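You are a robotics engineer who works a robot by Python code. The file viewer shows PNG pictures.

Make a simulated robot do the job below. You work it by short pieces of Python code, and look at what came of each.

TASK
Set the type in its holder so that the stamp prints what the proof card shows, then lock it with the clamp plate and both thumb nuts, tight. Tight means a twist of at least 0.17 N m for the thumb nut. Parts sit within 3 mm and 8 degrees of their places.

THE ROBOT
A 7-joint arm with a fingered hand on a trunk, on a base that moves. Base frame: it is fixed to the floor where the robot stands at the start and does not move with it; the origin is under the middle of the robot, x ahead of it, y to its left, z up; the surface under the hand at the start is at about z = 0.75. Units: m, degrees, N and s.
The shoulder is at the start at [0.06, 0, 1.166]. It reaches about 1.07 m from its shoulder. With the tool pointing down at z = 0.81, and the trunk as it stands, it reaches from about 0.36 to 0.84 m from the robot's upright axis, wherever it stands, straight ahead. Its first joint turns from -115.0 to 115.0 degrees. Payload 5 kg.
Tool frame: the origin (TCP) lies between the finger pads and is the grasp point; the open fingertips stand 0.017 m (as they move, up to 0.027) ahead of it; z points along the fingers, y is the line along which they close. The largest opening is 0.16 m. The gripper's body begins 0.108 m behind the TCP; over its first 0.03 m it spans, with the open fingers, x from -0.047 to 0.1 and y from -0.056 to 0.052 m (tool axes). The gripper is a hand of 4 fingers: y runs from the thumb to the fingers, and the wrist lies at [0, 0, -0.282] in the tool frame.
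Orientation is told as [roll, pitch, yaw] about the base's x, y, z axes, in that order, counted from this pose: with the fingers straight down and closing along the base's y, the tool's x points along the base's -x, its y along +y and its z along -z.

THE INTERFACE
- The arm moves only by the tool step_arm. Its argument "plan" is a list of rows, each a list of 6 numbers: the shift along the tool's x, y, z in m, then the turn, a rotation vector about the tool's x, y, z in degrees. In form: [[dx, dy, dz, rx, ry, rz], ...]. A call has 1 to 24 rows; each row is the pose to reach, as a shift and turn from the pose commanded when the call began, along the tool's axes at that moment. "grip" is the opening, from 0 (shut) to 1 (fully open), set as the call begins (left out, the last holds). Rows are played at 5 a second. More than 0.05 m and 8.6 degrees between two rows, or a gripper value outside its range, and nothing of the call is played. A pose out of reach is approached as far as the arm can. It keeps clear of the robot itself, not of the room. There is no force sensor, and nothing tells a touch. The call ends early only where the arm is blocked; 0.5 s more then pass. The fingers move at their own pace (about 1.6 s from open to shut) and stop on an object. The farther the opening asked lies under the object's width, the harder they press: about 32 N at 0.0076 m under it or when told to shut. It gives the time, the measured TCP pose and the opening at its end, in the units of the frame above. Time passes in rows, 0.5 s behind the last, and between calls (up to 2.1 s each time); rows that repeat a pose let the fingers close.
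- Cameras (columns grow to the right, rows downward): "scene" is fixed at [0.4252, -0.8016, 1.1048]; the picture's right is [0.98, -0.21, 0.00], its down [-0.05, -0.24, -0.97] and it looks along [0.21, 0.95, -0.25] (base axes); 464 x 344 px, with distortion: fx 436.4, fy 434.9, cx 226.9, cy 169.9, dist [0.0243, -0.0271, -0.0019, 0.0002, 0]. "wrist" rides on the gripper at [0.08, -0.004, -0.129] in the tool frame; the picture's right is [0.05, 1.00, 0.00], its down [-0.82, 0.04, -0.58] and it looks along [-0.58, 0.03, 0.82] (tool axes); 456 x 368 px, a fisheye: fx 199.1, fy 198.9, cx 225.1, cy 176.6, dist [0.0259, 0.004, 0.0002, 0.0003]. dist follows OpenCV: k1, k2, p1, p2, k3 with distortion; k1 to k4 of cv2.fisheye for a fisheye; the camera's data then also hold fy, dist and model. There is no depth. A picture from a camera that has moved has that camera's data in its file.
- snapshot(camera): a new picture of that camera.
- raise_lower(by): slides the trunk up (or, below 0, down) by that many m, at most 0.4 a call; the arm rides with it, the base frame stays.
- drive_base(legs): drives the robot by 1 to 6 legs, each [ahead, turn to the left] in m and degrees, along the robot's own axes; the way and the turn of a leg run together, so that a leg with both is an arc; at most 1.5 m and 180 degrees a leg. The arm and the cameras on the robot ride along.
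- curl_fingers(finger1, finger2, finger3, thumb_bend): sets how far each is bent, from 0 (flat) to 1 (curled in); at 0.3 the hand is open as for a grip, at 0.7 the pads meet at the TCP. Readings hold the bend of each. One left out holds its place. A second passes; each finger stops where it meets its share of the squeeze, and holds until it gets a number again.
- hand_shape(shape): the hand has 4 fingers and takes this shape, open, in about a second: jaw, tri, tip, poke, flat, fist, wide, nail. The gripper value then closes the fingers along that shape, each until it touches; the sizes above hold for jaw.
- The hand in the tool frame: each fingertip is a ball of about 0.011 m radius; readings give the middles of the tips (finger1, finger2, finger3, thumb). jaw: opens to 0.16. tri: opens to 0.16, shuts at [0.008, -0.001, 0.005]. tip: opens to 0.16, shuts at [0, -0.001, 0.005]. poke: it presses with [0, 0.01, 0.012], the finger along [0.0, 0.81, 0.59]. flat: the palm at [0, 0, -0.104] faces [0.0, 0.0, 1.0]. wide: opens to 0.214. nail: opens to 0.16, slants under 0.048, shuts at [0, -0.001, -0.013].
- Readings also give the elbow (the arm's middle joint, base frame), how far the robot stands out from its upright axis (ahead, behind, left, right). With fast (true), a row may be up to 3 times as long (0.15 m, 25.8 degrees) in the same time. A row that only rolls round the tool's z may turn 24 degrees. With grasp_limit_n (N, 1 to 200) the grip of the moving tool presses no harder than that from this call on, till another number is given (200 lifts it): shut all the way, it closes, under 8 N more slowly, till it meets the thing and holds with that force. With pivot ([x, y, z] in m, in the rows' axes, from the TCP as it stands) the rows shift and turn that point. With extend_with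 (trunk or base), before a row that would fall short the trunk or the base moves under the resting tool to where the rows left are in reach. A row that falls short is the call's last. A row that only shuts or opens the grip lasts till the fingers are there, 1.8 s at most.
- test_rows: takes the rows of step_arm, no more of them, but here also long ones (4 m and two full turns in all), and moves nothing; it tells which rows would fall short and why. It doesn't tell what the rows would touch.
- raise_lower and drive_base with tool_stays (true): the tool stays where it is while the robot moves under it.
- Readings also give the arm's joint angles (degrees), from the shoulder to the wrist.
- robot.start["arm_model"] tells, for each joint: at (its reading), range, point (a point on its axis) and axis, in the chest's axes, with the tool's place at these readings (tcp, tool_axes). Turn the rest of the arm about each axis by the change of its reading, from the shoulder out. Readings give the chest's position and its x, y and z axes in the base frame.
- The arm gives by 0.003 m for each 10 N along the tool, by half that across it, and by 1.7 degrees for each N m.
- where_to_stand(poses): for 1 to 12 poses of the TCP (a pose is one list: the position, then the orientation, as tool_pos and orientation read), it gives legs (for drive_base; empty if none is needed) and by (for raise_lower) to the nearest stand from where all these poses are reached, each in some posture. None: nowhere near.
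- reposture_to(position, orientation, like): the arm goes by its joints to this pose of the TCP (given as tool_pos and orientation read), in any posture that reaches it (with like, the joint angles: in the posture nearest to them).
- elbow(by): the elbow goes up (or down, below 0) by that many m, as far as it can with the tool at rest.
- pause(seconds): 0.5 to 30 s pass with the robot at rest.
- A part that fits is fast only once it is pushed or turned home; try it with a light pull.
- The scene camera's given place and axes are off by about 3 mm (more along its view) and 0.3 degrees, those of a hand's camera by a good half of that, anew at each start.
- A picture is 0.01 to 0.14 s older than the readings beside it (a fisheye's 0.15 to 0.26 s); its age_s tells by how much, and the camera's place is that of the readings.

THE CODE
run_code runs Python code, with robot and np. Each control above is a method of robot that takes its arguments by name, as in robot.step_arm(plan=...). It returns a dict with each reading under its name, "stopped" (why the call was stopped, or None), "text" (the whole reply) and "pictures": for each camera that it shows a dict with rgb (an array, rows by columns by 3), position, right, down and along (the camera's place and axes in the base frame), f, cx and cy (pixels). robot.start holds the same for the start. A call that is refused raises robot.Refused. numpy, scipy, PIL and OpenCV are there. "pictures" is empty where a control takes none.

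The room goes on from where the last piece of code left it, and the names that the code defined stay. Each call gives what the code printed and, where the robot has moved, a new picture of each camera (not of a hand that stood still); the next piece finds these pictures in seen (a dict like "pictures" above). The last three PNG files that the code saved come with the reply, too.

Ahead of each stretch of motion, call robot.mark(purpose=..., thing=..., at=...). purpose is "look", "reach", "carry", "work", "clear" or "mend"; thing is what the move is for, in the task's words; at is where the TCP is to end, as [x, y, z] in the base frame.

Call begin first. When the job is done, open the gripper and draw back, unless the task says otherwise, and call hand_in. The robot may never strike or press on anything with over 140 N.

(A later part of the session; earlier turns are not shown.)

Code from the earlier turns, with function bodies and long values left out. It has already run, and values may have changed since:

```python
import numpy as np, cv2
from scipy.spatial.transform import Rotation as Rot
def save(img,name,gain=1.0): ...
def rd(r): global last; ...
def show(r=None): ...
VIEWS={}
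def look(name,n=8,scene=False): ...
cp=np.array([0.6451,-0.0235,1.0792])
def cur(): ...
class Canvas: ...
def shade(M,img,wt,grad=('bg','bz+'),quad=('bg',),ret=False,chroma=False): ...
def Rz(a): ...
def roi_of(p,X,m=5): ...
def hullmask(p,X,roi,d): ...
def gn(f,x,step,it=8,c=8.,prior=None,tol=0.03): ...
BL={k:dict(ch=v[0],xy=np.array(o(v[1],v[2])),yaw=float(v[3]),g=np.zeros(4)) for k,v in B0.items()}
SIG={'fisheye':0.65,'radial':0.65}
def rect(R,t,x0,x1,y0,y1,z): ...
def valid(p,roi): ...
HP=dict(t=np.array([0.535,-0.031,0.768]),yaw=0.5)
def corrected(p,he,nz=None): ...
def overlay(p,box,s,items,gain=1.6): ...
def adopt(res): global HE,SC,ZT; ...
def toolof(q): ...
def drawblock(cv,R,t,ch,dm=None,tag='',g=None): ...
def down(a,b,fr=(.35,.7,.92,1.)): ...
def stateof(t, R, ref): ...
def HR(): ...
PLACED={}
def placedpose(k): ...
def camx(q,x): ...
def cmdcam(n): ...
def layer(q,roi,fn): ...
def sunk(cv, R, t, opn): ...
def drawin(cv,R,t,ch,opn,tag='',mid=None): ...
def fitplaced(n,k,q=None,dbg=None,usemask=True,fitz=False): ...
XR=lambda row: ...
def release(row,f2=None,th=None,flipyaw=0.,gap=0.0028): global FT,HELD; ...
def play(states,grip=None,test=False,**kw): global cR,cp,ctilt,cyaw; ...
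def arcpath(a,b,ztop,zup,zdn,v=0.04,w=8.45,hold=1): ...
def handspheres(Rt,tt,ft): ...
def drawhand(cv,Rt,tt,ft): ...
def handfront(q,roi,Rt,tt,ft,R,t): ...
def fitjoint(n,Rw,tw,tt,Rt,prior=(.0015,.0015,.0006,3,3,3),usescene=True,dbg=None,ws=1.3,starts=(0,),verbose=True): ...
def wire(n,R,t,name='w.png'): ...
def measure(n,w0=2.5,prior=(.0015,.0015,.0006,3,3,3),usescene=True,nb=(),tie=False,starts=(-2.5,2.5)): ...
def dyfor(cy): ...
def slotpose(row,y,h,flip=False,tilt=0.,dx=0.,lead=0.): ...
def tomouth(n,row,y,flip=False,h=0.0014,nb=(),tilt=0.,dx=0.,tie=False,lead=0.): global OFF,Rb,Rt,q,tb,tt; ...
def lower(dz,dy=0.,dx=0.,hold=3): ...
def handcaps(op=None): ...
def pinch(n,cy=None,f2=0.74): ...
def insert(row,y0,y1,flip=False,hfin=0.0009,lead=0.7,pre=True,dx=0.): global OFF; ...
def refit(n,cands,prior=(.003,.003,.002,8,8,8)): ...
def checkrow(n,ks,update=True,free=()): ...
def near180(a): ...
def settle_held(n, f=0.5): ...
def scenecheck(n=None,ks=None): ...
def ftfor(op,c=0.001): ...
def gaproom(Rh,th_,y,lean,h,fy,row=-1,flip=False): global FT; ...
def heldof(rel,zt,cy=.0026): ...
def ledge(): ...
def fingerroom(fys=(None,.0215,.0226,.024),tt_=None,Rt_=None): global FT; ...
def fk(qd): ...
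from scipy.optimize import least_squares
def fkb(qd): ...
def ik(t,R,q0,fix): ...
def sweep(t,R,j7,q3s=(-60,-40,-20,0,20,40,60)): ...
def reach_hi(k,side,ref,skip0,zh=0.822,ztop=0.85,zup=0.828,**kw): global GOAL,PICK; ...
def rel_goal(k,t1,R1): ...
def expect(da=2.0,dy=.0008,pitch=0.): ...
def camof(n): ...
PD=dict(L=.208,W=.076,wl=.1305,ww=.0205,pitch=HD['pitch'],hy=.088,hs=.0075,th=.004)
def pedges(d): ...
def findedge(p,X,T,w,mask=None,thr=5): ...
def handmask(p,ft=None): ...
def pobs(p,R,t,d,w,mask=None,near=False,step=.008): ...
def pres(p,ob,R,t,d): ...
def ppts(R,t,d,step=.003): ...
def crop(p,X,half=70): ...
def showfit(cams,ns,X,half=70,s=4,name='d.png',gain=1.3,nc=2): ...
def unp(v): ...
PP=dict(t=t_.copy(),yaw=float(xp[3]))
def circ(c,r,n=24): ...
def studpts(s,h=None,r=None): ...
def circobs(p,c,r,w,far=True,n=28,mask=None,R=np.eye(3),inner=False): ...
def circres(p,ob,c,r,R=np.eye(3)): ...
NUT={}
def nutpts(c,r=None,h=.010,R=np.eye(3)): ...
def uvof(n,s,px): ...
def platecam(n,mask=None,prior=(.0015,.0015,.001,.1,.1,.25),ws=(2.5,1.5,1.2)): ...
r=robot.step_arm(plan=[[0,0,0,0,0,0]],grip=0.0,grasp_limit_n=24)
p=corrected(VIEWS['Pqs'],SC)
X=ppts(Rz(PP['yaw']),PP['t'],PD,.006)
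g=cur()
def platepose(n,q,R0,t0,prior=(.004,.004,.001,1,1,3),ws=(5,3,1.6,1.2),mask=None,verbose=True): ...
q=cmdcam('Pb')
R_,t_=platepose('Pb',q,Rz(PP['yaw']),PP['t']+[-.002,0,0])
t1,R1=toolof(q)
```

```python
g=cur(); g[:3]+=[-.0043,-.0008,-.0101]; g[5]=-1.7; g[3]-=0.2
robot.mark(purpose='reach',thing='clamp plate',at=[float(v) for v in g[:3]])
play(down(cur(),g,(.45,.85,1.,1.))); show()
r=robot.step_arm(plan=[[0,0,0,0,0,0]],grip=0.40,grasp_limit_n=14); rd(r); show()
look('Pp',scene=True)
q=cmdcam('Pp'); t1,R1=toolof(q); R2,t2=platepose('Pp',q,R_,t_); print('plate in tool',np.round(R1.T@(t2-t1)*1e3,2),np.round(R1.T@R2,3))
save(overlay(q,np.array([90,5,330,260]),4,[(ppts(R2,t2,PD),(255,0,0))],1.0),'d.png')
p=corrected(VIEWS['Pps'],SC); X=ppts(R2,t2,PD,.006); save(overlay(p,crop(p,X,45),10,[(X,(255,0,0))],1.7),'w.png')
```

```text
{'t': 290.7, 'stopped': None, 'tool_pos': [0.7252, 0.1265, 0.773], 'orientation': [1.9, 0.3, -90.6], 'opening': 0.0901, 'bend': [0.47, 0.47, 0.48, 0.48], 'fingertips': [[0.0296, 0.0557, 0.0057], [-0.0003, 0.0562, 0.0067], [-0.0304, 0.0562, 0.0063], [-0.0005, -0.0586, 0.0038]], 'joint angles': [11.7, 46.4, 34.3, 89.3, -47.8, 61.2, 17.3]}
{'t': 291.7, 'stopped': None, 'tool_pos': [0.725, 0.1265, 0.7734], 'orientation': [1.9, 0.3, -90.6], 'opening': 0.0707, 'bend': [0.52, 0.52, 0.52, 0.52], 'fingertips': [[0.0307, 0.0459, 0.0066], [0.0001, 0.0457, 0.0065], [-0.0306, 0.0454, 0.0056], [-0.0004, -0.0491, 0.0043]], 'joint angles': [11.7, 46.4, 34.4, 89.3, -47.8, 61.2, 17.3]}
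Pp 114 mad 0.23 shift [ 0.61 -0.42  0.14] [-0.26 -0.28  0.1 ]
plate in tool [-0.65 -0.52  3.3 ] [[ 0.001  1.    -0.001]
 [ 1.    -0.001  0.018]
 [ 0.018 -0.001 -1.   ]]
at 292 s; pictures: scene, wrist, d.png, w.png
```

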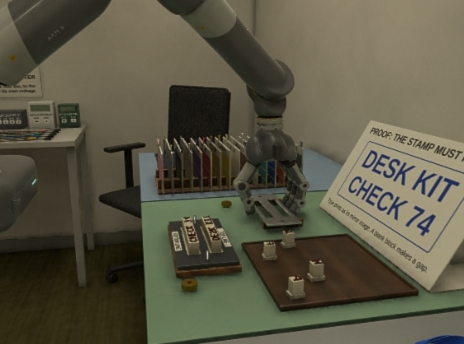

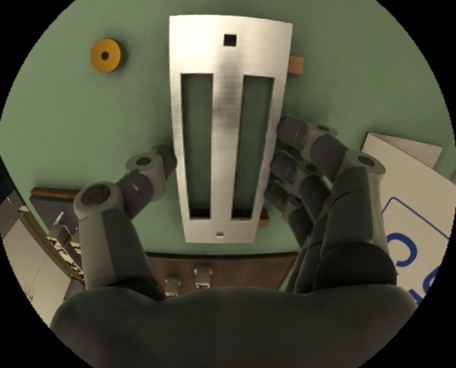

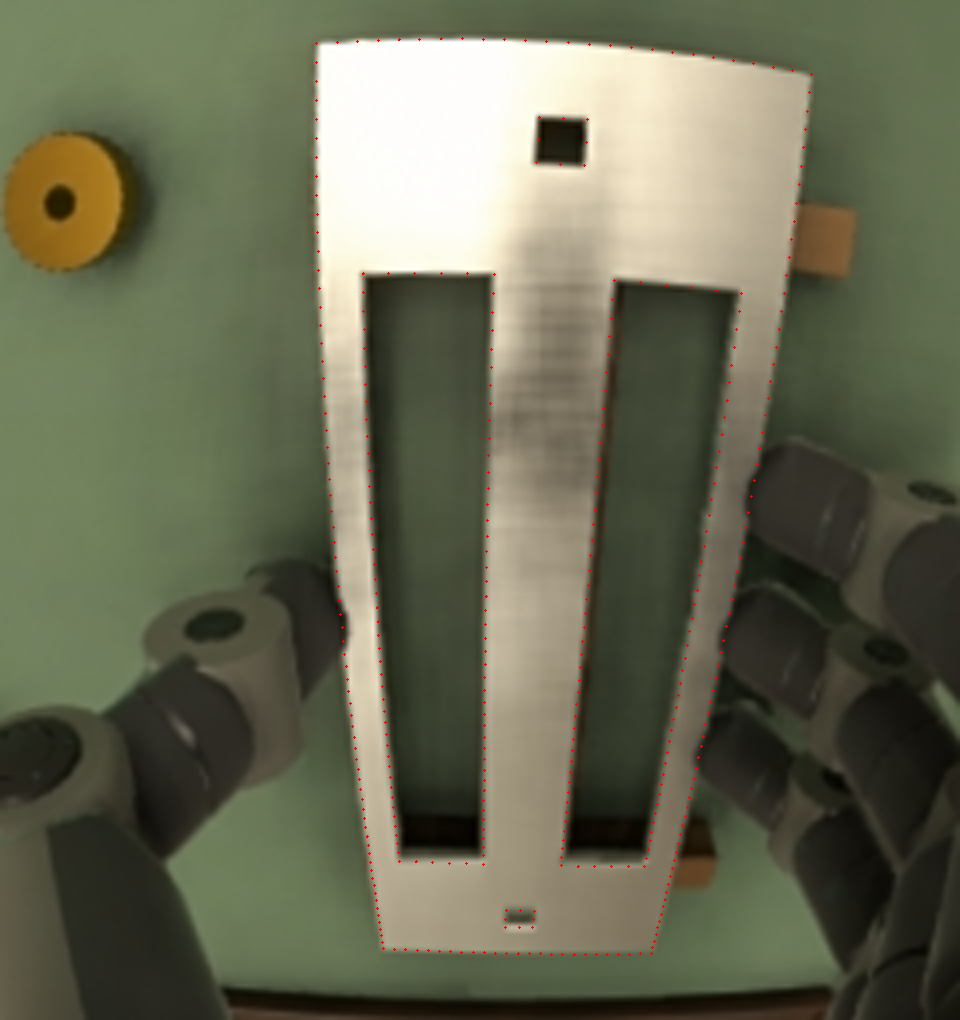

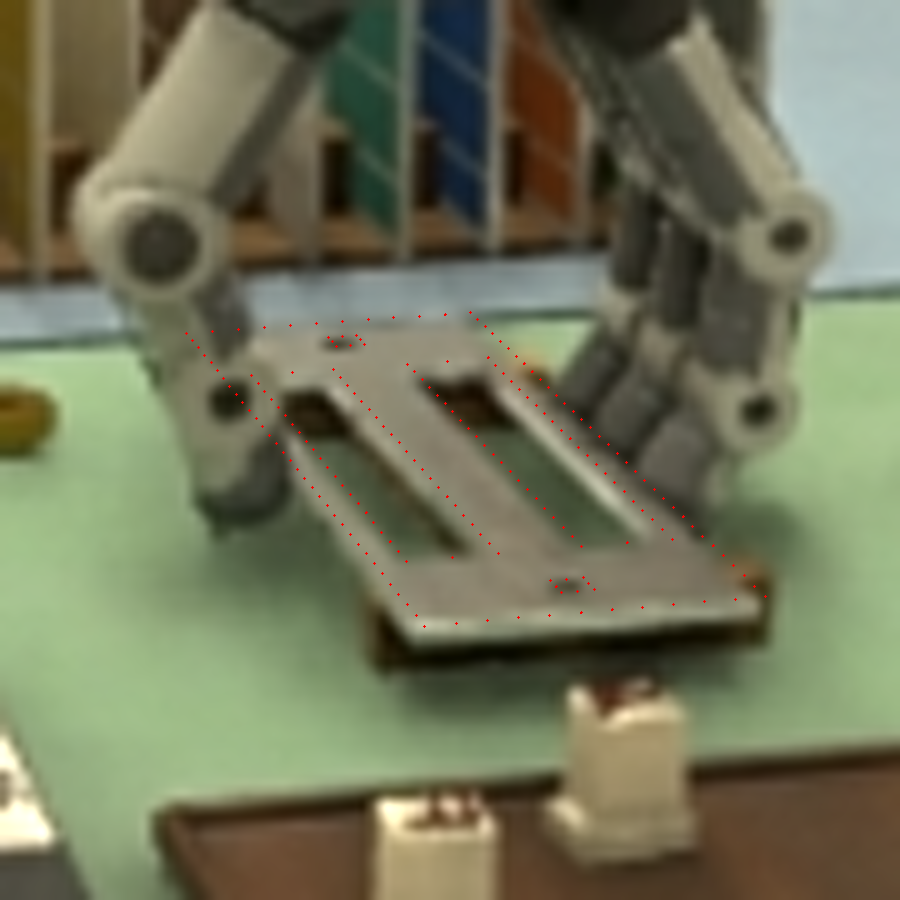

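```python
PH=(R1.T@R2,R1.T@(t2-t1))
robot.mark(purpose='carry',thing='clamp plate',at=[float(HP['t'][0]),float(HP['t'][1]),0.789])
a=cur(); st=[a+np.r_[0,0,z,0,0,0] for z in(.002,.006,.012,.012)]; play(np.array(st)); show()
def heldplate(n,prior=(.002,.002,.002,2,2,2),ws=(3,1.6,1.2),q=None,mask=None):
    q=q or cmdcam(n); t1,R1=toolof(q); R2,t2=platepose(n,q,R1@PH[0],R1@PH[1]+t1,prior=prior,ws=ws,mask=mask)
    print('plate in tool',np.round(R1.T@(t2-t1)*1e3,2),np.round(R1.T@R2,3)[2]); return q,t1,R1,R2,t2
look('Pl',scene=True); q,t1,R1,R2,t2=heldplate('Pl')
p=corrected(VIEWS['Pls'],SC); X=ppts(R2,t2,PD,.006); save(overlay(p,crop(p,X,45),10,[(X,(255,0,0))],1.7),'w.png')
```

```text
{'t': 292.8, 'stopped': None, 'tool_pos': [0.7253, 0.1263, 0.7842], 'orientation': [1.9, 0.3, -90.6], 'opening': 0.0709, 'bend': [0.53, 0.53, 0.53, 0.52], 'fingertips': [[0.0307, 0.0459, 0.0066], [0.0001, 0.0457, 0.0065], [-0.0306, 0.0454, 0.0056], [-0.0004, -0.0491, 0.0043]], 'joint angles': [11.9, 45.4, 34.6, 89.0, -47.4, 62.4, 16.4]}
Pl 114 mad 0.25 shift [-0.19  0.02 -0.21] [-0.05 -0.06 -0.  ]
plate in tool [-0.63 -0.72  3.5 ] [ 0.017  0.    -1.   ]
at 293 s; pictures: scene, wrist, w.png
```

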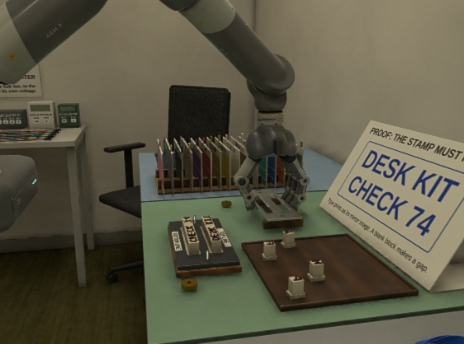

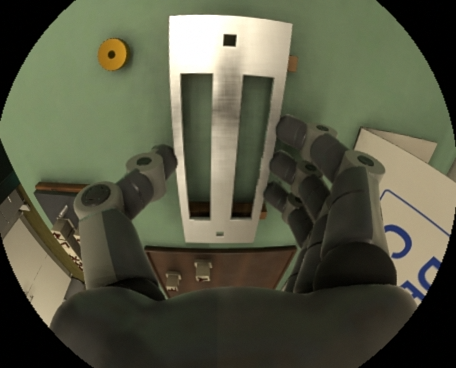

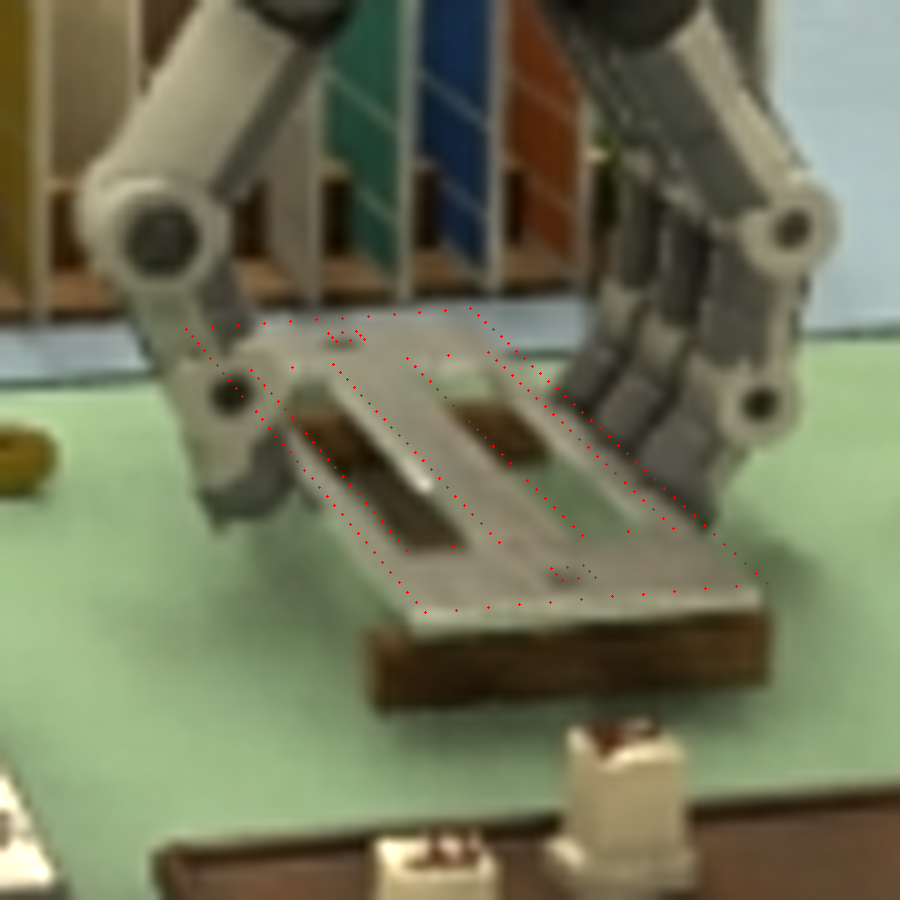

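```python
PH=(R1.T@R2,R1.T@(t2-t1)); OFF=np.array([-.0012,-.0014,-.0016])
def platetool(z,dx=0.,dy=0.,yaw=0.):
    Rw=HR()@Rz(yaw); tw=HP['t']+HR()@[dx,dy,z]; R=Rw@PH[0].T; return tw-R@PH[1],R
t_,R_=platetool(.0325); g=stateof(t_-OFF,R_,-90)
st=arcpath(cur(),g,0.828,0.815,0.824,v=.028,hold=3); print(np.round(st,3)); play(st); show()
look('Pc',scene=True); q,t1,R1,R2,t2=heldplate('Pc',ws=(1.6,1.2))
p=VIEWS['Pc']; save(np.clip(cv2.resize(p['rgb'][5:265,130:320].astype(np.float32),None,fx=4.5,fy=4.5,interpolation=cv2.INTER_CUBIC)*1.1,0,255),'d.png')
p=corrected(VIEWS['Pcs'],SC); X=ppts(R2,t2,PD,.006); save(overlay(p,crop(p,X,50),9,[(X,(255,0,0))],1.7),'w.png')
```

```text
[[  0.726   0.128   0.794 -90.618   0.     -1.7  ]
 [  0.726   0.128   0.804 -90.618   0.     -1.7  ]
 [  0.726   0.128   0.815 -90.618   0.     -1.7  ]
 [  0.719   0.122   0.824 -90.628  -0.     -1.673]
 [  0.705   0.11    0.828 -90.648  -0.001  -1.617]
 [  0.684   0.093   0.828 -90.678  -0.002  -1.534]
 [  0.663   0.076   0.828 -90.707  -0.003  -1.452]
 [  0.642   0.059   0.828 -90.737  -0.004  -1.369]
 [  0.621   0.042   0.828 -90.767  -0.005  -1.286]
 [  0.6     0.025   0.828 -90.796  -0.006  -1.203]
 [  0.579   0.008   0.828 -90.826  -0.006  -1.12 ]
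 [  0.559  -0.009   0.828 -90.856  -0.007  -1.038]
 [  0.544  -0.02    0.827 -90.875  -0.008  -0.982]
 [  0.538  -0.026   0.824 -90.885  -0.008  -0.955]
 [  0.538  -0.026   0.819 -90.885  -0.008  -0.955]
 [  0.538  -0.026   0.812 -90.885  -0.008  -0.955]
 [  0.538  -0.026   0.809 -90.885  -0.008  -0.955]
 [  0.538  -0.026   0.809 -90.885  -0.008  -0.955]
 [  0.538  -0.026   0.809 -90.885  -0.008  -0.955]
 [  0.538  -0.026   0.809 -90.885  -0.008  -0.955]]
{'t': 296.9, 'stopped': None, 'tool_pos': [0.5366, -0.0285, 0.8072], 'orientation': [0.9, 0.2, -90.9], 'opening': 0.0708, 'bend': [0.53, 0.53, 0.53, 0.52], 'fingertips': [[0.0298, 0.0448, 0.0063], [0.0001, 0.0457, 0.0065], [-0.0306, 0.0454, 0.0056], [-0.0004, -0.0491, 0.0043]], 'joint angles': [41.6, 20.6, 42.0, 126.7, -33.6, 45.2, 4.9]}
Pc 114 mad 0.26 shift [-0.04 -0.   -0.1 ] [-0.07 -0.34 -0.02]
plate in tool [-0.64 -0.76  3.6 ] [ 0.011  0.001 -1.   ]
at 297 s; pictures: scene, wrist, d.png, w.png
```

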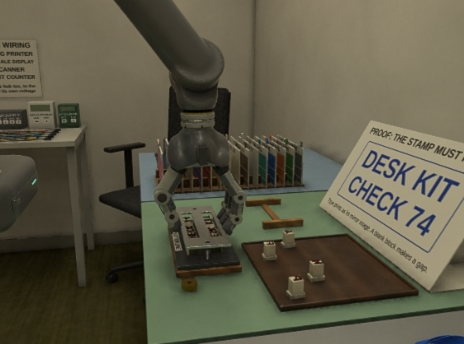

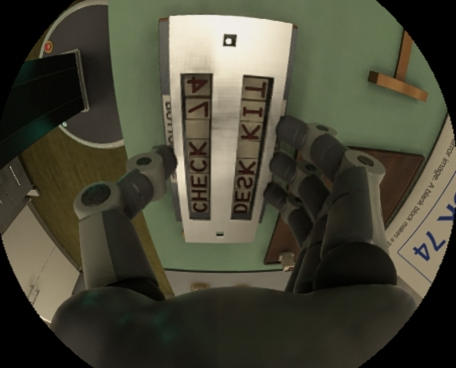

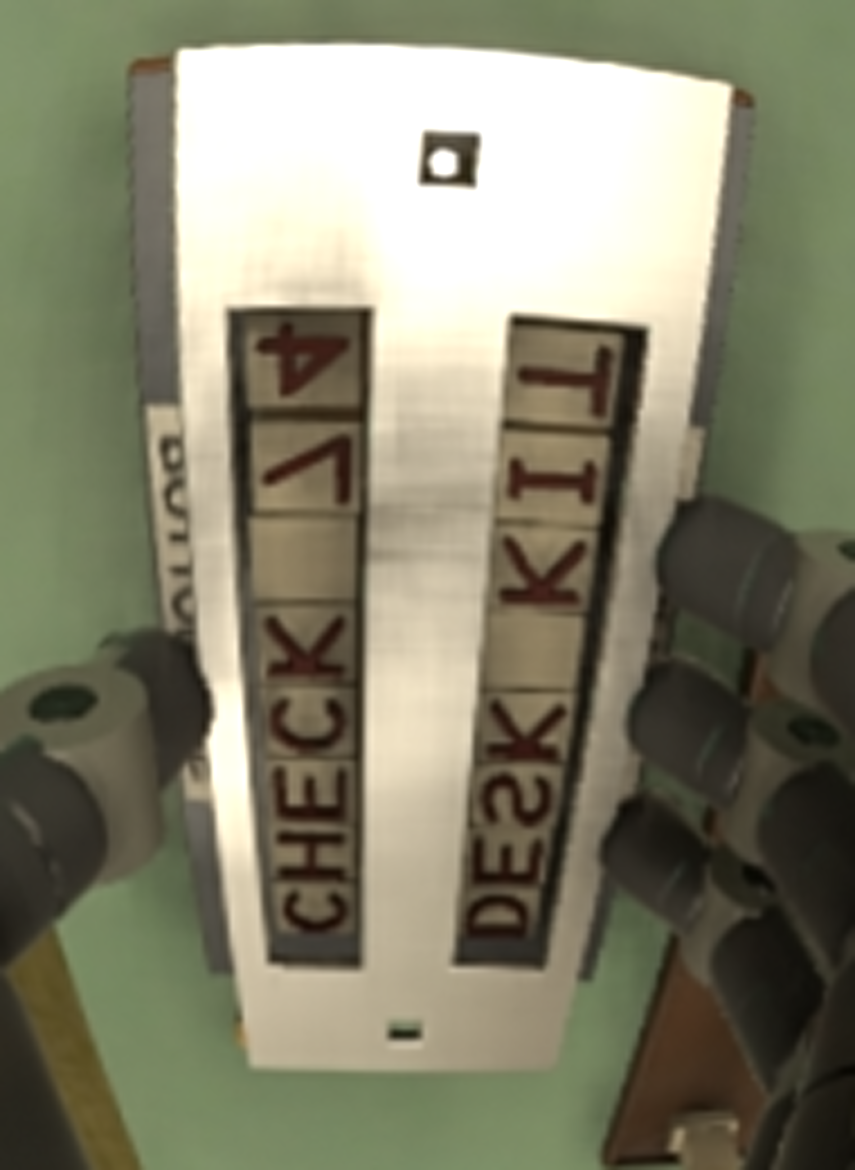

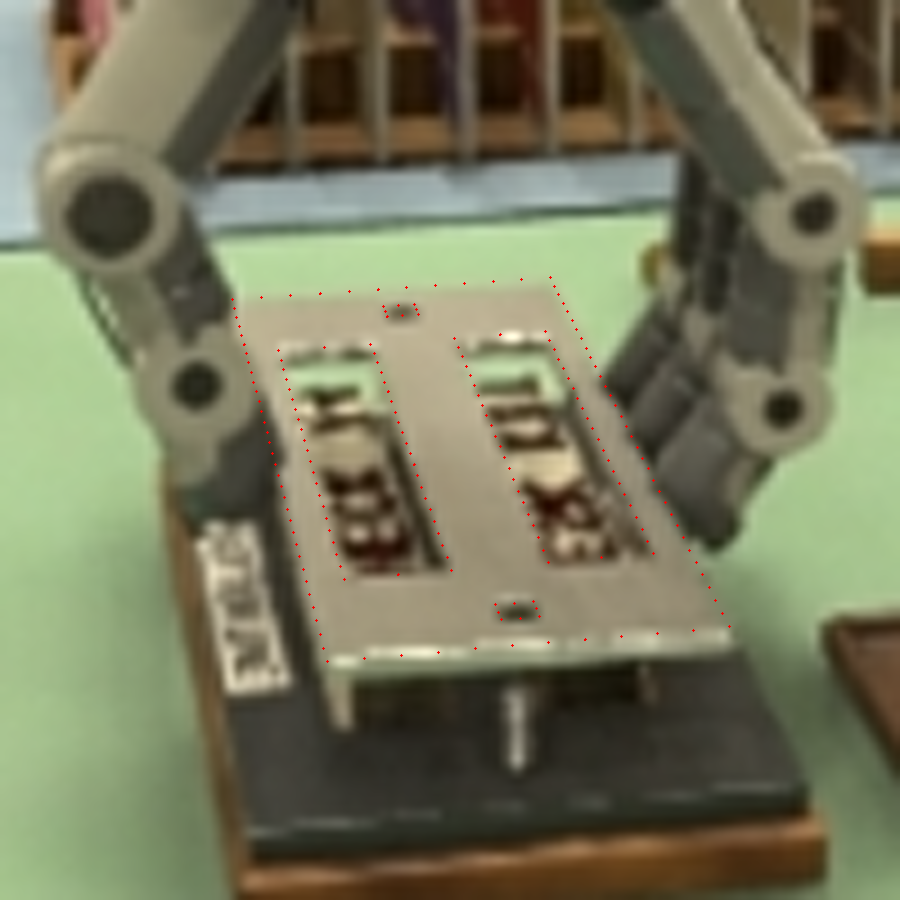

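```python
def winmask(q,roi,R,t):
    m=0
    for s in(1,-1):
        a=[hullmask(q,np.vstack([np.linspace(V[i],V[(i+1)%4],12) for i in range(4)]),roi,0) for V in[rect(R,t,s*PD['pitch']/2-PD['ww']/2,s*PD['pitch']/2+PD['ww']/2,-PD['wl']/2,PD['wl']/2,z) for z in(0,-PD['th'])]]
        m=m+cv2.erode(a[0]*a[1],np.ones((3,3),np.uint8))
    return m
def typecam(n,q0,plate=None,prior=(.0015,.0015,.001,.1,.1,.3),ks=None,mask=None):
    ks=ks or [k for k in PLACED if BL[k]['ch']!='_']; pre=[]
    for k in ks:
        R,t=placedpose(k); V=rect(R,t,-.0088,.0088,-.0072,.0072,.0005); roi=roi_of(q0,V,3)
        if roi[2]-roi[0]<6 or roi[3]-roi[1]<6: continue
        wt=hullmask(q0,V,roi,0).astype(float)*valid(q0,roi)
        if plate is not None and plate[1][2]>t[2]-.001: wt=wt*winmask(q0,roi,*plate)
        if mask is not None: wt=wt*(1-mask[roi[1]:roi[3],roi[0]:roi[2]])
        if wt.sum()>25: pre.append((k,roi,q0['rgb'][roi[1]:roi[3],roi[0]:roi[2]],wt))
    def f(z):
        q=camx(q0,z); out=[]
        for k,roi,img,wt in pre:
            cv=Canvas(q,roi); drawblock(cv,*placedpose(k),BL[k]['ch']); M=cv.maps(SIG[q['model']]); M={'ink':M['ink'],'bg':1-M['ink']}
            out.append(shade(M,img,wt,grad=('bg',),quad=())[wt.ravel()>0])
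        return np.r_[np.concatenate(out),np.repeat(z/np.array(prior)*20/6,36)]
    z,r,sd=gn(f,np.zeros(6),[1.5e-4]*3+[.05]*3,it=10,c=10)
    q=camx(q0,z); VIEWS[n]['q']=q; t1,R1=toolof(q); print(n,len(pre),'letters; rms %.1f'%np.sqrt((r**2).mean()),'tool-cmd',np.round((t1-VIEWS[n]['cmd'][0])*1e3,2),np.round(z[3:],2)); return q
def platerel(R2,t2):
    R=HR().T@R2; t=HR().T@(t2-HP['t']); print('plate top in holder frame',np.round(t*1e3,2),'yaw %.2f'%np.degrees(np.arctan2(R[1,0],R[0,0])),'lean',np.round(np.degrees(R[:2,2]),2)); return R,t
PH=(R1.T@R2,R1.T@(t2-t1))
q=typecam('Pc',cmdcam('Pc'),(R2,t2)); t1,R1=toolof(q); R2,t2=R1@PH[0],R1@PH[1]+t1; platerel(R2,t2)
X=np.vstack([studpts(1),studpts(-1)]+[rect(*placedpose(k),-.009,.009,-.0078,.0078,0) for k in PLACED])
save(overlay(q,np.array([150,15,300,255]),5,[(X,(0,255,255)),(ppts(R2,t2,PD),(255,0,0))],1.0),'d.png')
```

```text
Pc 14 letters; rms 11.8 tool-cmd [-0.86 -2.35 -3.07] [ 0.05 -0.03 -0.04]
plate top in holder frame [ 0.32 -0.95 30.93] yaw -0.05 lean [-0.37  0.01]
at 297 s; pictures: d.png
```

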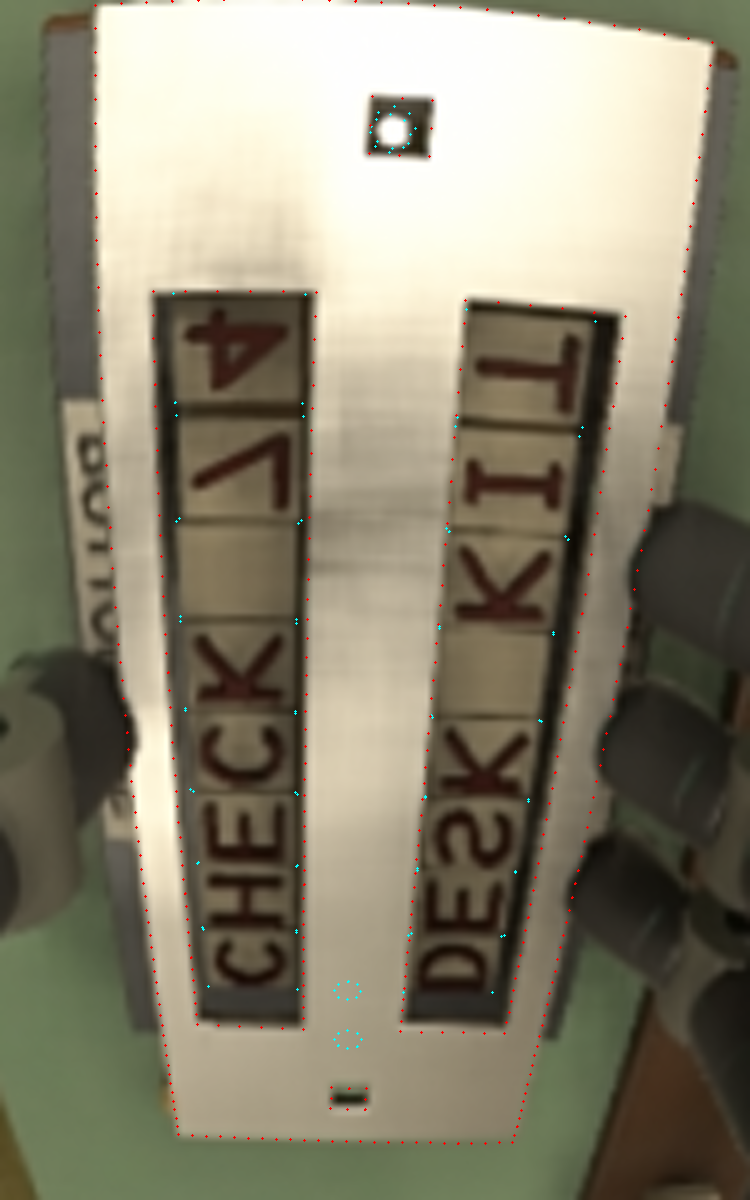

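```python
a=cur(); v=lambda x,y,z:a+np.r_[HR()@[x,y,z],0,0,0]
dx,dy,dz=-.0003,.0008,-.0098
play(np.array([v(dx,dy,-.001),v(dx,dy,-.003),v(dx,dy,-.0055),v(dx,dy,-.008)]+[v(dx,dy,dz)]*4)); show()
OFF=t1-a[:3]
def platecheck(n):
    global PH
    look(n,scene=True); q0=cmdcam(n); t1,R1=toolof(q0); R2,t2=R1@PH[0],R1@PH[1]+t1
    q=typecam(n,q0,(R2,t2)); t1,R1=toolof(q); R2,t2=R1@PH[0],R1@PH[1]+t1
    # only the outer edges, the holes and the far window end are free of the type
    z=np.zeros(6); P=lambda z:(Rot.from_rotvec(z[3:],degrees=True).as_matrix()@R2,t2+z[:3]); E=pedges(PD)
    for w in(2,1.3):
        ob=[o for o in pobs(q,*P(z),PD,w) if E[o[0]][3]=='out']
        z=least_squares(lambda z:np.r_[pres(q,ob,*P(z),PD)/.3/np.sqrt(max(1,len(ob)/40)),z/np.array((.002,.002,.0007,1.5,1,1.5))],z,x_scale=[1e-3]*3+[.1]*3,loss='soft_l1').x
    print('plate moved in hand',np.round(z[:3]*1e3,2),np.round(z[3:],2),len(ob)); platerel(R2,t2)
    X=np.vstack([studpts(1),studpts(-1)])
    save(overlay(q,np.array([140,10,310,255]),5,[(X,(0,255,255)),(ppts(R2,t2,PD),(255,0,0))],1.0),'d.png')
    p=corrected(VIEWS[n+'s'],SC); X=ppts(R2,t2,PD,.006); save(overlay(p,crop(p,X,50),9,[(X,(255,0,0))],1.7),'w.png'); return q,t1,R1,R2,t2
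q,t1,R1,R2,t2=platecheck('Pm')
```

```text
{'t': 298.6, 'stopped': None, 'tool_pos': [0.5371, -0.0269, 0.7989], 'orientation': [1.0, -0.2, -91.0], 'opening': 0.0708, 'bend': [0.53, 0.53, 0.53, 0.52], 'fingertips': [[0.0298, 0.0448, 0.0063], [0.0, 0.0448, 0.0052], [-0.0301, 0.045, 0.007], [-0.0004, -0.0491, 0.0043]], 'joint angles': [40.5, 21.4, 41.1, 127.1, -34.5, 43.8, 6.7]}
Pm 14 letters; rms 17.4 tool-cmd [-1.54 -1.43 -1.02] [-0.09 -0.12 -0.12]
plate moved in hand [ 0.07 -0.03  0.22] [-1.86  0.43 -0.09] 70
plate top in holder frame [-0.67  0.75 23.18] yaw -0.13 lean [-0.46  0.15]
at 299 s; pictures: scene, wrist, d.png, w.png
```

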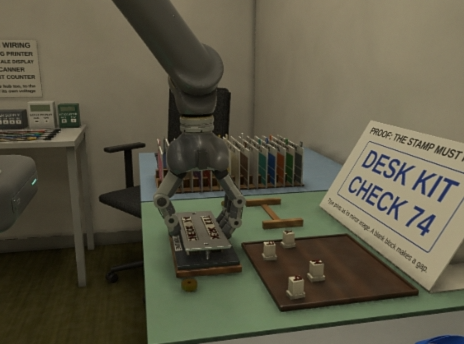

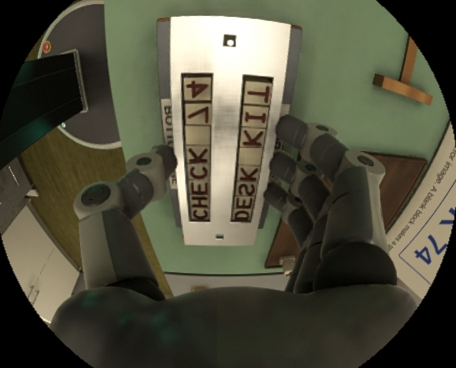

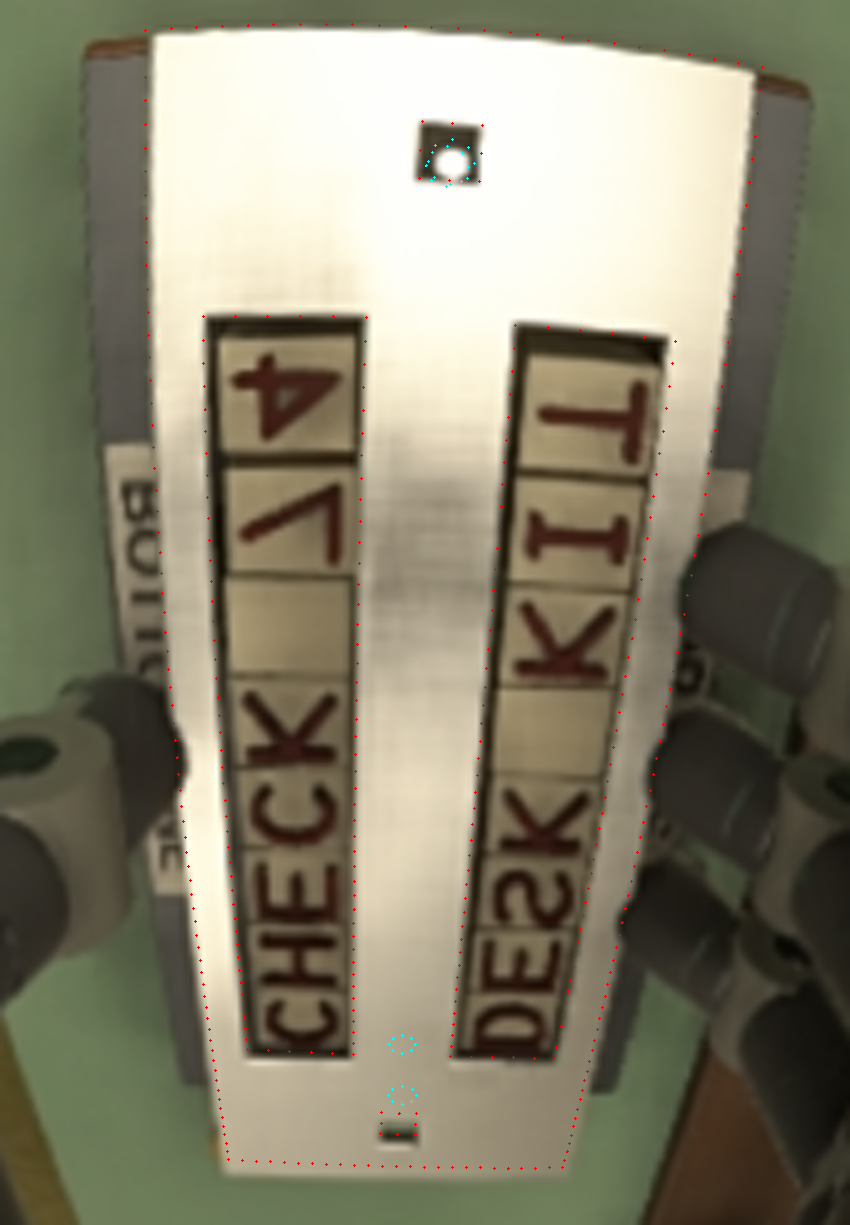

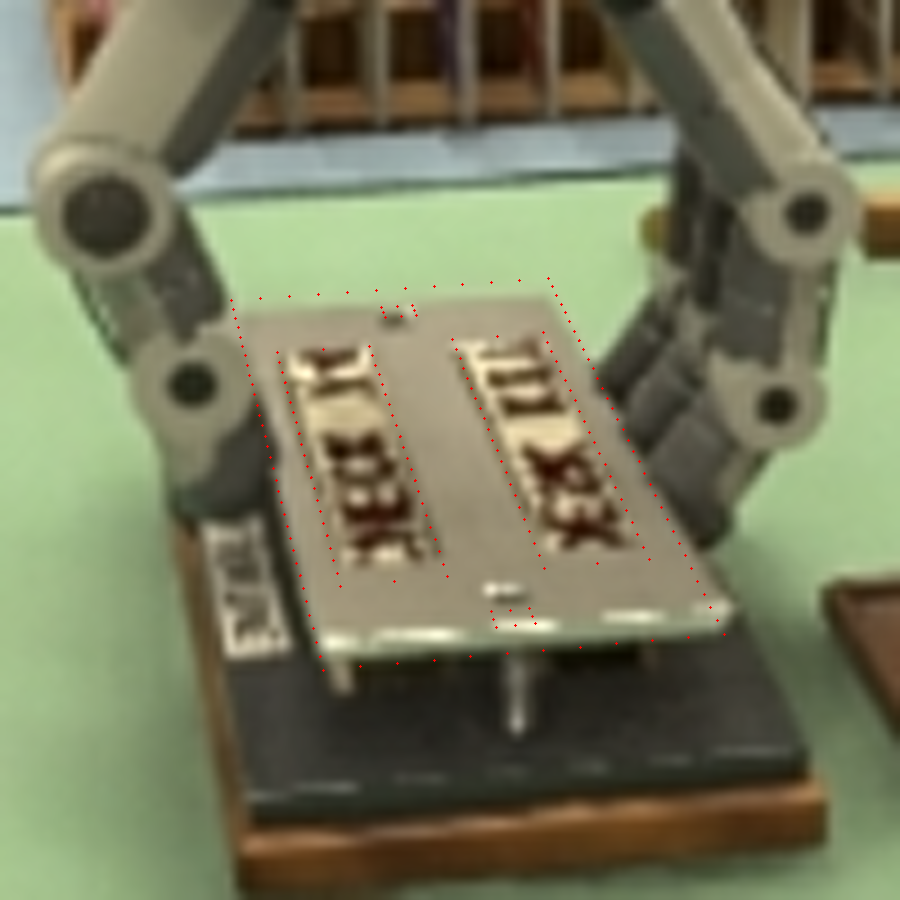

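```python
robot.mark(purpose='mend',thing='clamp plate',at=[float(x) for x in cp])
a=cur(); v=lambda x,y,z:a+np.r_[HR()@[x,y,z],0,0,0]
play(np.array([v(0,0,.003),v(.0004,-.0005,.0036)]+[v(.0004,-.0006,.0036)]*3)); show()
def platecheck(n,hand=(.002,.002,.001,3,1.5,1.5)):
    global PH
    look(n,scene=True); q0=cmdcam(n); t1,R1=toolof(q0); R2,t2=R1@PH[0],R1@PH[1]+t1; E=pedges(PD)
    z=np.zeros(6); P=lambda z:(Rot.from_rotvec(z[3:],degrees=True).as_matrix()@R2,t2+z[:3])
    for w in(4,2,1.3):
        ob=[o for o in pobs(q0,*P(z),PD,w) if E[o[0]][3]=='out']
        z=least_squares(lambda z:np.r_[pres(q0,ob,*P(z),PD)/.3/np.sqrt(max(1,len(ob)/40)),z/np.array(hand)],z,x_scale=[1e-3]*3+[.1]*3,loss='soft_l1').x
    print('plate moved in hand',np.round(z[:3]*1e3,2),np.round(z[3:],2),len(ob)); R2,t2=P(z); PH=(R1.T@R2,R1.T@(t2-t1))
    q=typecam(n,q0,(R2,t2)); t1,R1=toolof(q); R2,t2=R1@PH[0],R1@PH[1]+t1; platerel(R2,t2)
    X=np.vstack([studpts(1),studpts(-1)])
    save(overlay(q,np.array([140,10,310,255]),5,[(X,(0,255,255)),(ppts(R2,t2,PD),(255,0,0))],1.0),'d.png')
    p=corrected(VIEWS[n+'s'],SC); X=ppts(R2,t2,PD,.006); save(overlay(p,crop(p,X,50),9,[(X,(255,0,0))],1.7),'w.png'); return q,t1,R1,R2,t2
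q,t1,R1,R2,t2=platecheck('Pn')
```

```text
{'t': 299.7, 'stopped': None, 'tool_pos': [0.5373, -0.0272, 0.8016], 'orientation': [0.9, 0.2, -91.0], 'opening': 0.0708, 'bend': [0.53, 0.53, 0.53, 0.52], 'fingertips': [[0.0298, 0.0448, 0.0063], [0.0, 0.0448, 0.0052], [-0.0301, 0.045, 0.007], [-0.0004, -0.0491, 0.0043]], 'joint angles': [41.0, 21.2, 41.4, 126.8, -34.0, 44.4, 5.7]}
plate moved in hand [ 0.1  -0.09  0.07] [ 0.01  0.85 -0.13] 70
Pn 14 letters; rms 15.5 tool-cmd [-1.08 -2.11 -1.42] [ 0.05 -0.1  -0.15]
plate top in holder frame [ 0.31 -0.6  26.45] yaw -0.30 lean [0.41 0.02]
at 300 s; pictures: scene, wrist, d.png, w.png
```

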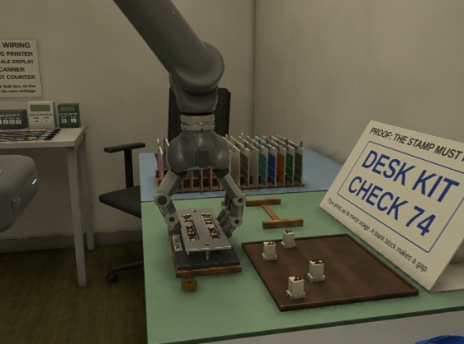

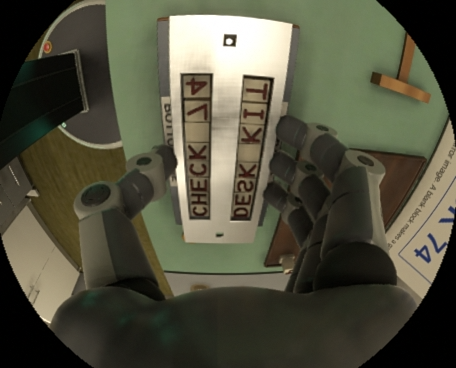

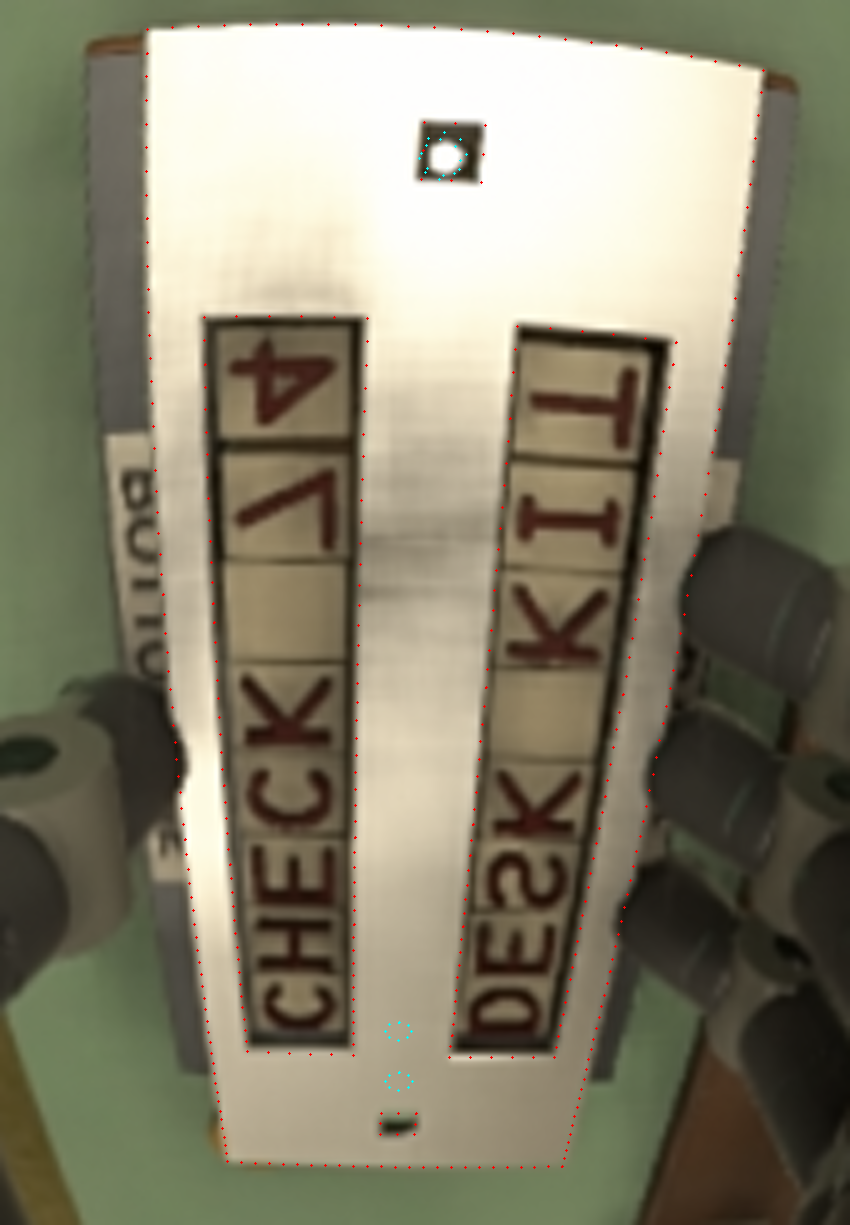

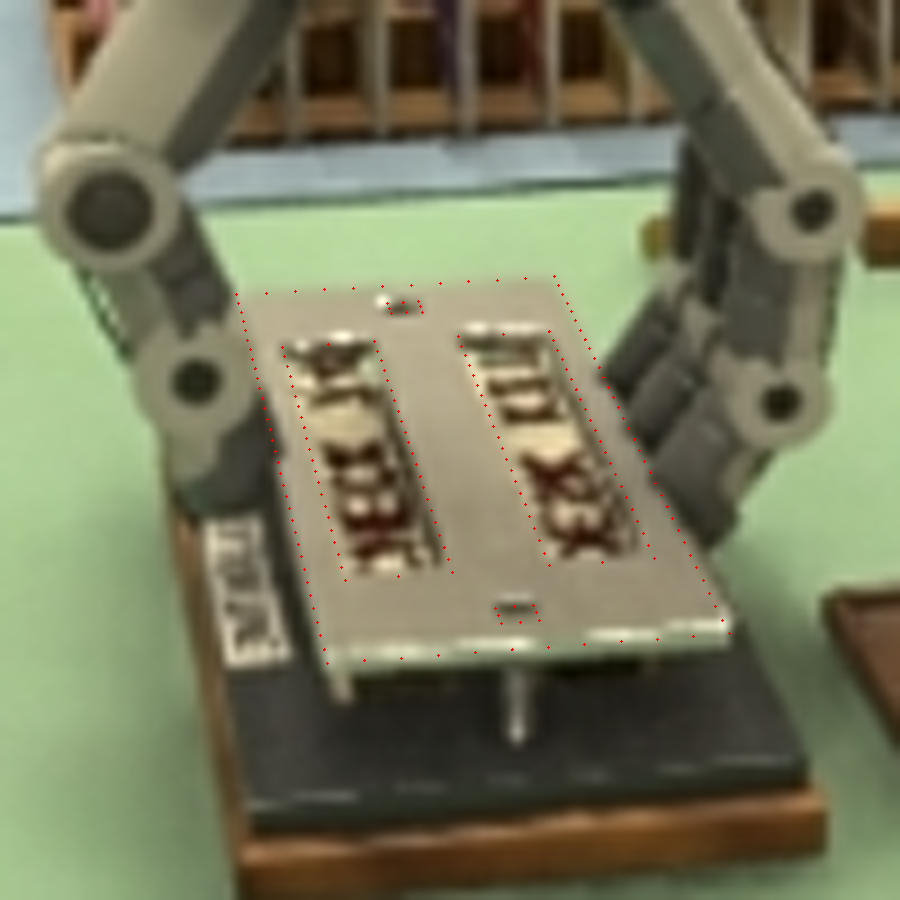

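```python
OFF=t1-cp
robot.mark(purpose='carry',thing='clamp plate',at=[float(HP['t'][0]),float(HP['t'][1]),0.789])
a=cur(); a[3]+=0.2; v=lambda x,y,z:a+np.r_[HR()@[x,y,z],0,0,0]
play(np.array([v(0,0,-.001),v(0,0,-.0025),v(0,0,-.0045)]+[v(0,0,-.006)]*4)); show()
q,t1,R1,R2,t2=platecheck('Po')
```

```text
{'t': 301.2, 'stopped': None, 'tool_pos': [0.5371, -0.0277, 0.7952], 'orientation': [0.9, 0.2, -90.5], 'opening': 0.0708, 'bend': [0.53, 0.53, 0.53, 0.52], 'fingertips': [[0.0298, 0.0448, 0.0063], [0.0, 0.0448, 0.0052], [-0.0301, 0.045, 0.007], [-0.0004, -0.0491, 0.0043]], 'joint angles': [40.4, 22.0, 40.8, 127.0, -34.7, 43.6, 6.2]}
plate moved in hand [ 0.01 -0.03  0.05] [ 0.01  0.18 -0.  ] 70
Po 14 letters; rms 13.6 tool-cmd [-0.99 -1.79 -1.45] [-0.04 -0.14  0.12]
plate top in holder frame [ 0.4  -0.31 20.47] yaw 0.17 lean [0.55 0.11]
at 301 s; pictures: scene, wrist, d.png, w.png
```

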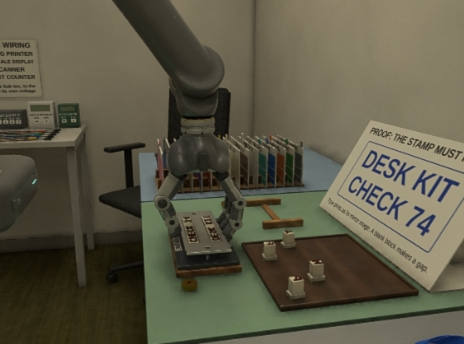

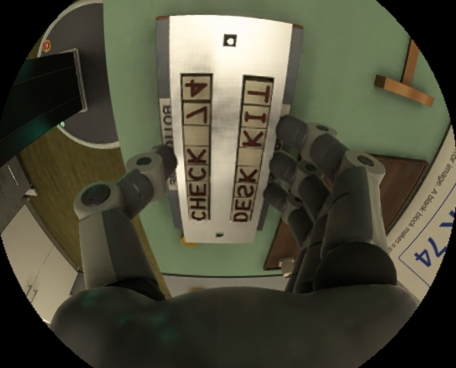

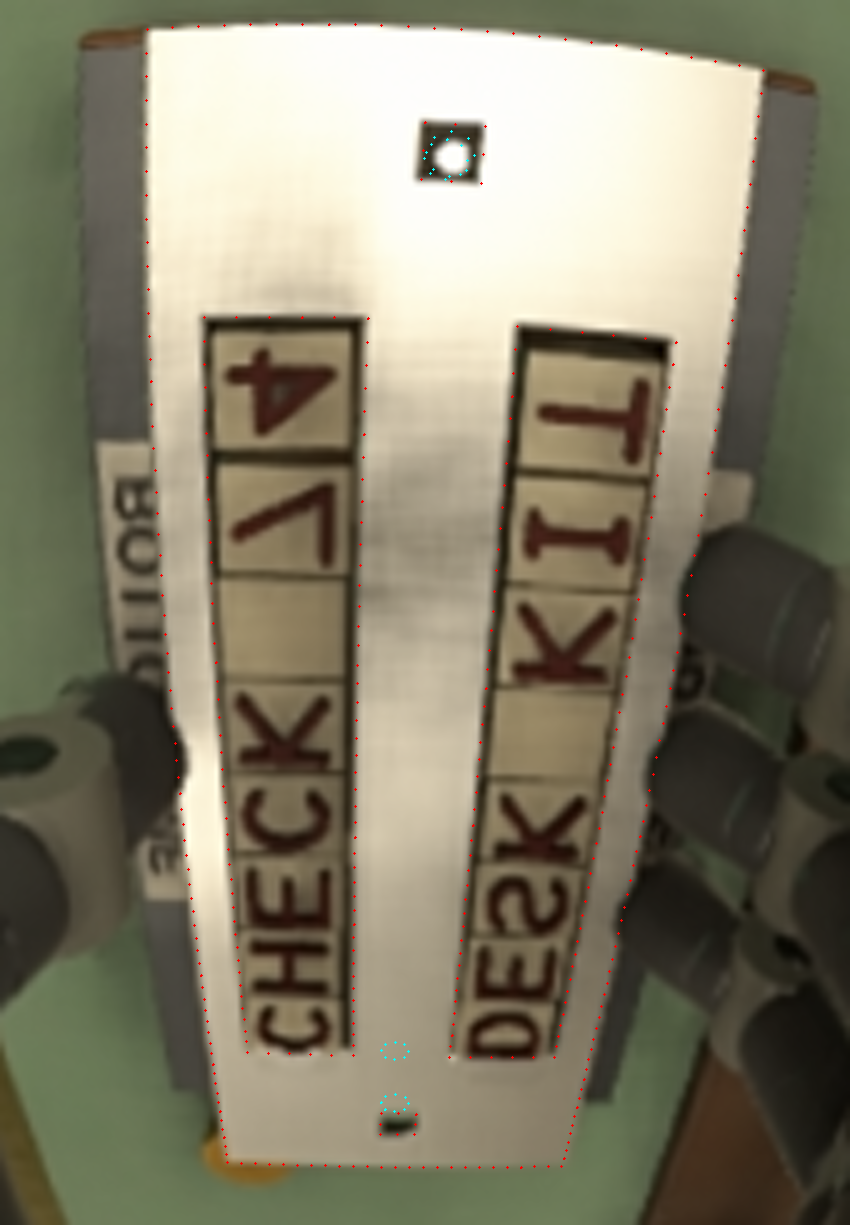

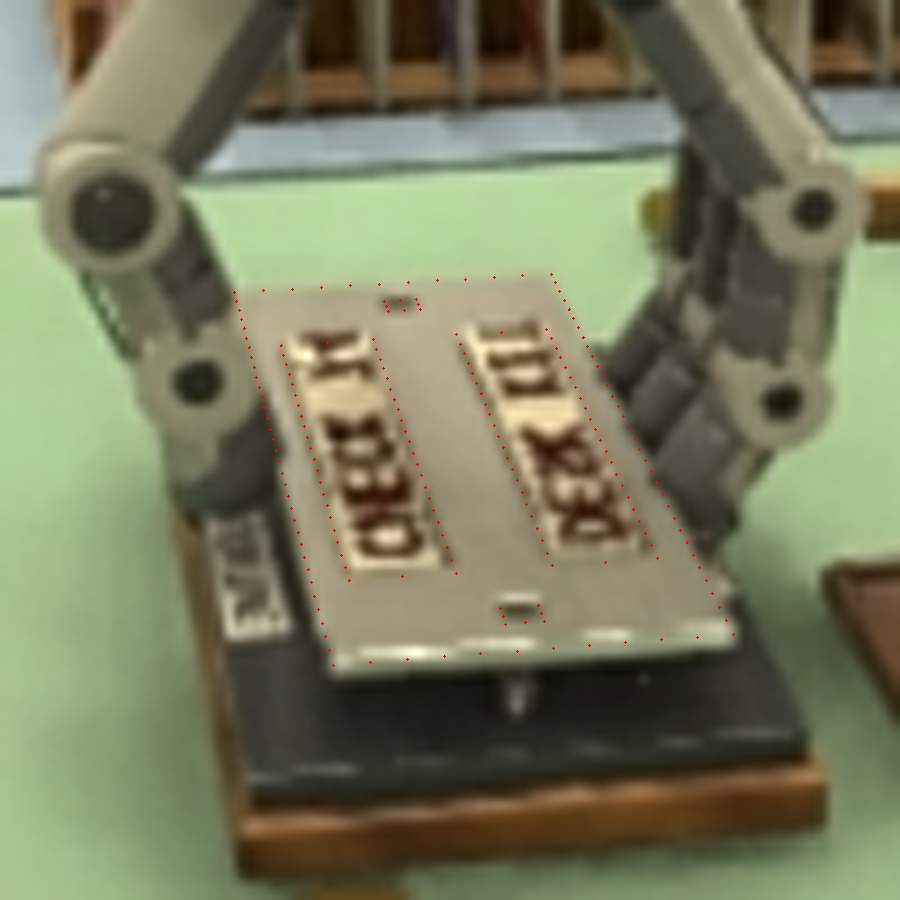

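```python
OFF=t1-cp; a=cur(); a[3]-=0.1; v=lambda x,y,z:a+np.r_[HR()@[x,y,z],0,0,0]
play(np.array([v(-.00025,0,-.0006),v(-.00025,0,-.002),v(-.00025,0,-.004)]+[v(-.00025,0,-.0056)]*4)); show()
q,t1,R1,R2,t2=platecheck('Pr')
```

```text
{'t': 302.7, 'stopped': None, 'tool_pos': [0.5371, -0.0276, 0.7899], 'orientation': [0.9, 0.2, -90.6], 'opening': 0.0708, 'bend': [0.53, 0.53, 0.53, 0.52], 'fingertips': [[0.0298, 0.0448, 0.0063], [0.0, 0.0448, 0.0052], [-0.0301, 0.045, 0.007], [-0.0004, -0.0491, 0.0043]], 'joint angles': [39.9, 22.7, 40.2, 127.1, -35.3, 42.7, 7.1]}
plate moved in hand [0.06 0.06 0.05] [-0.04  0.27  0.  ] 70
Pr 14 letters; rms 11.9 tool-cmd [-0.96 -2.08 -1.59] [ 0.07 -0.02  0.18]
plate top in holder frame [ 0.24 -0.53 14.79] yaw 0.14 lean [0.95 0.03]
at 303 s; pictures: scene, wrist, d.png, w.png
```

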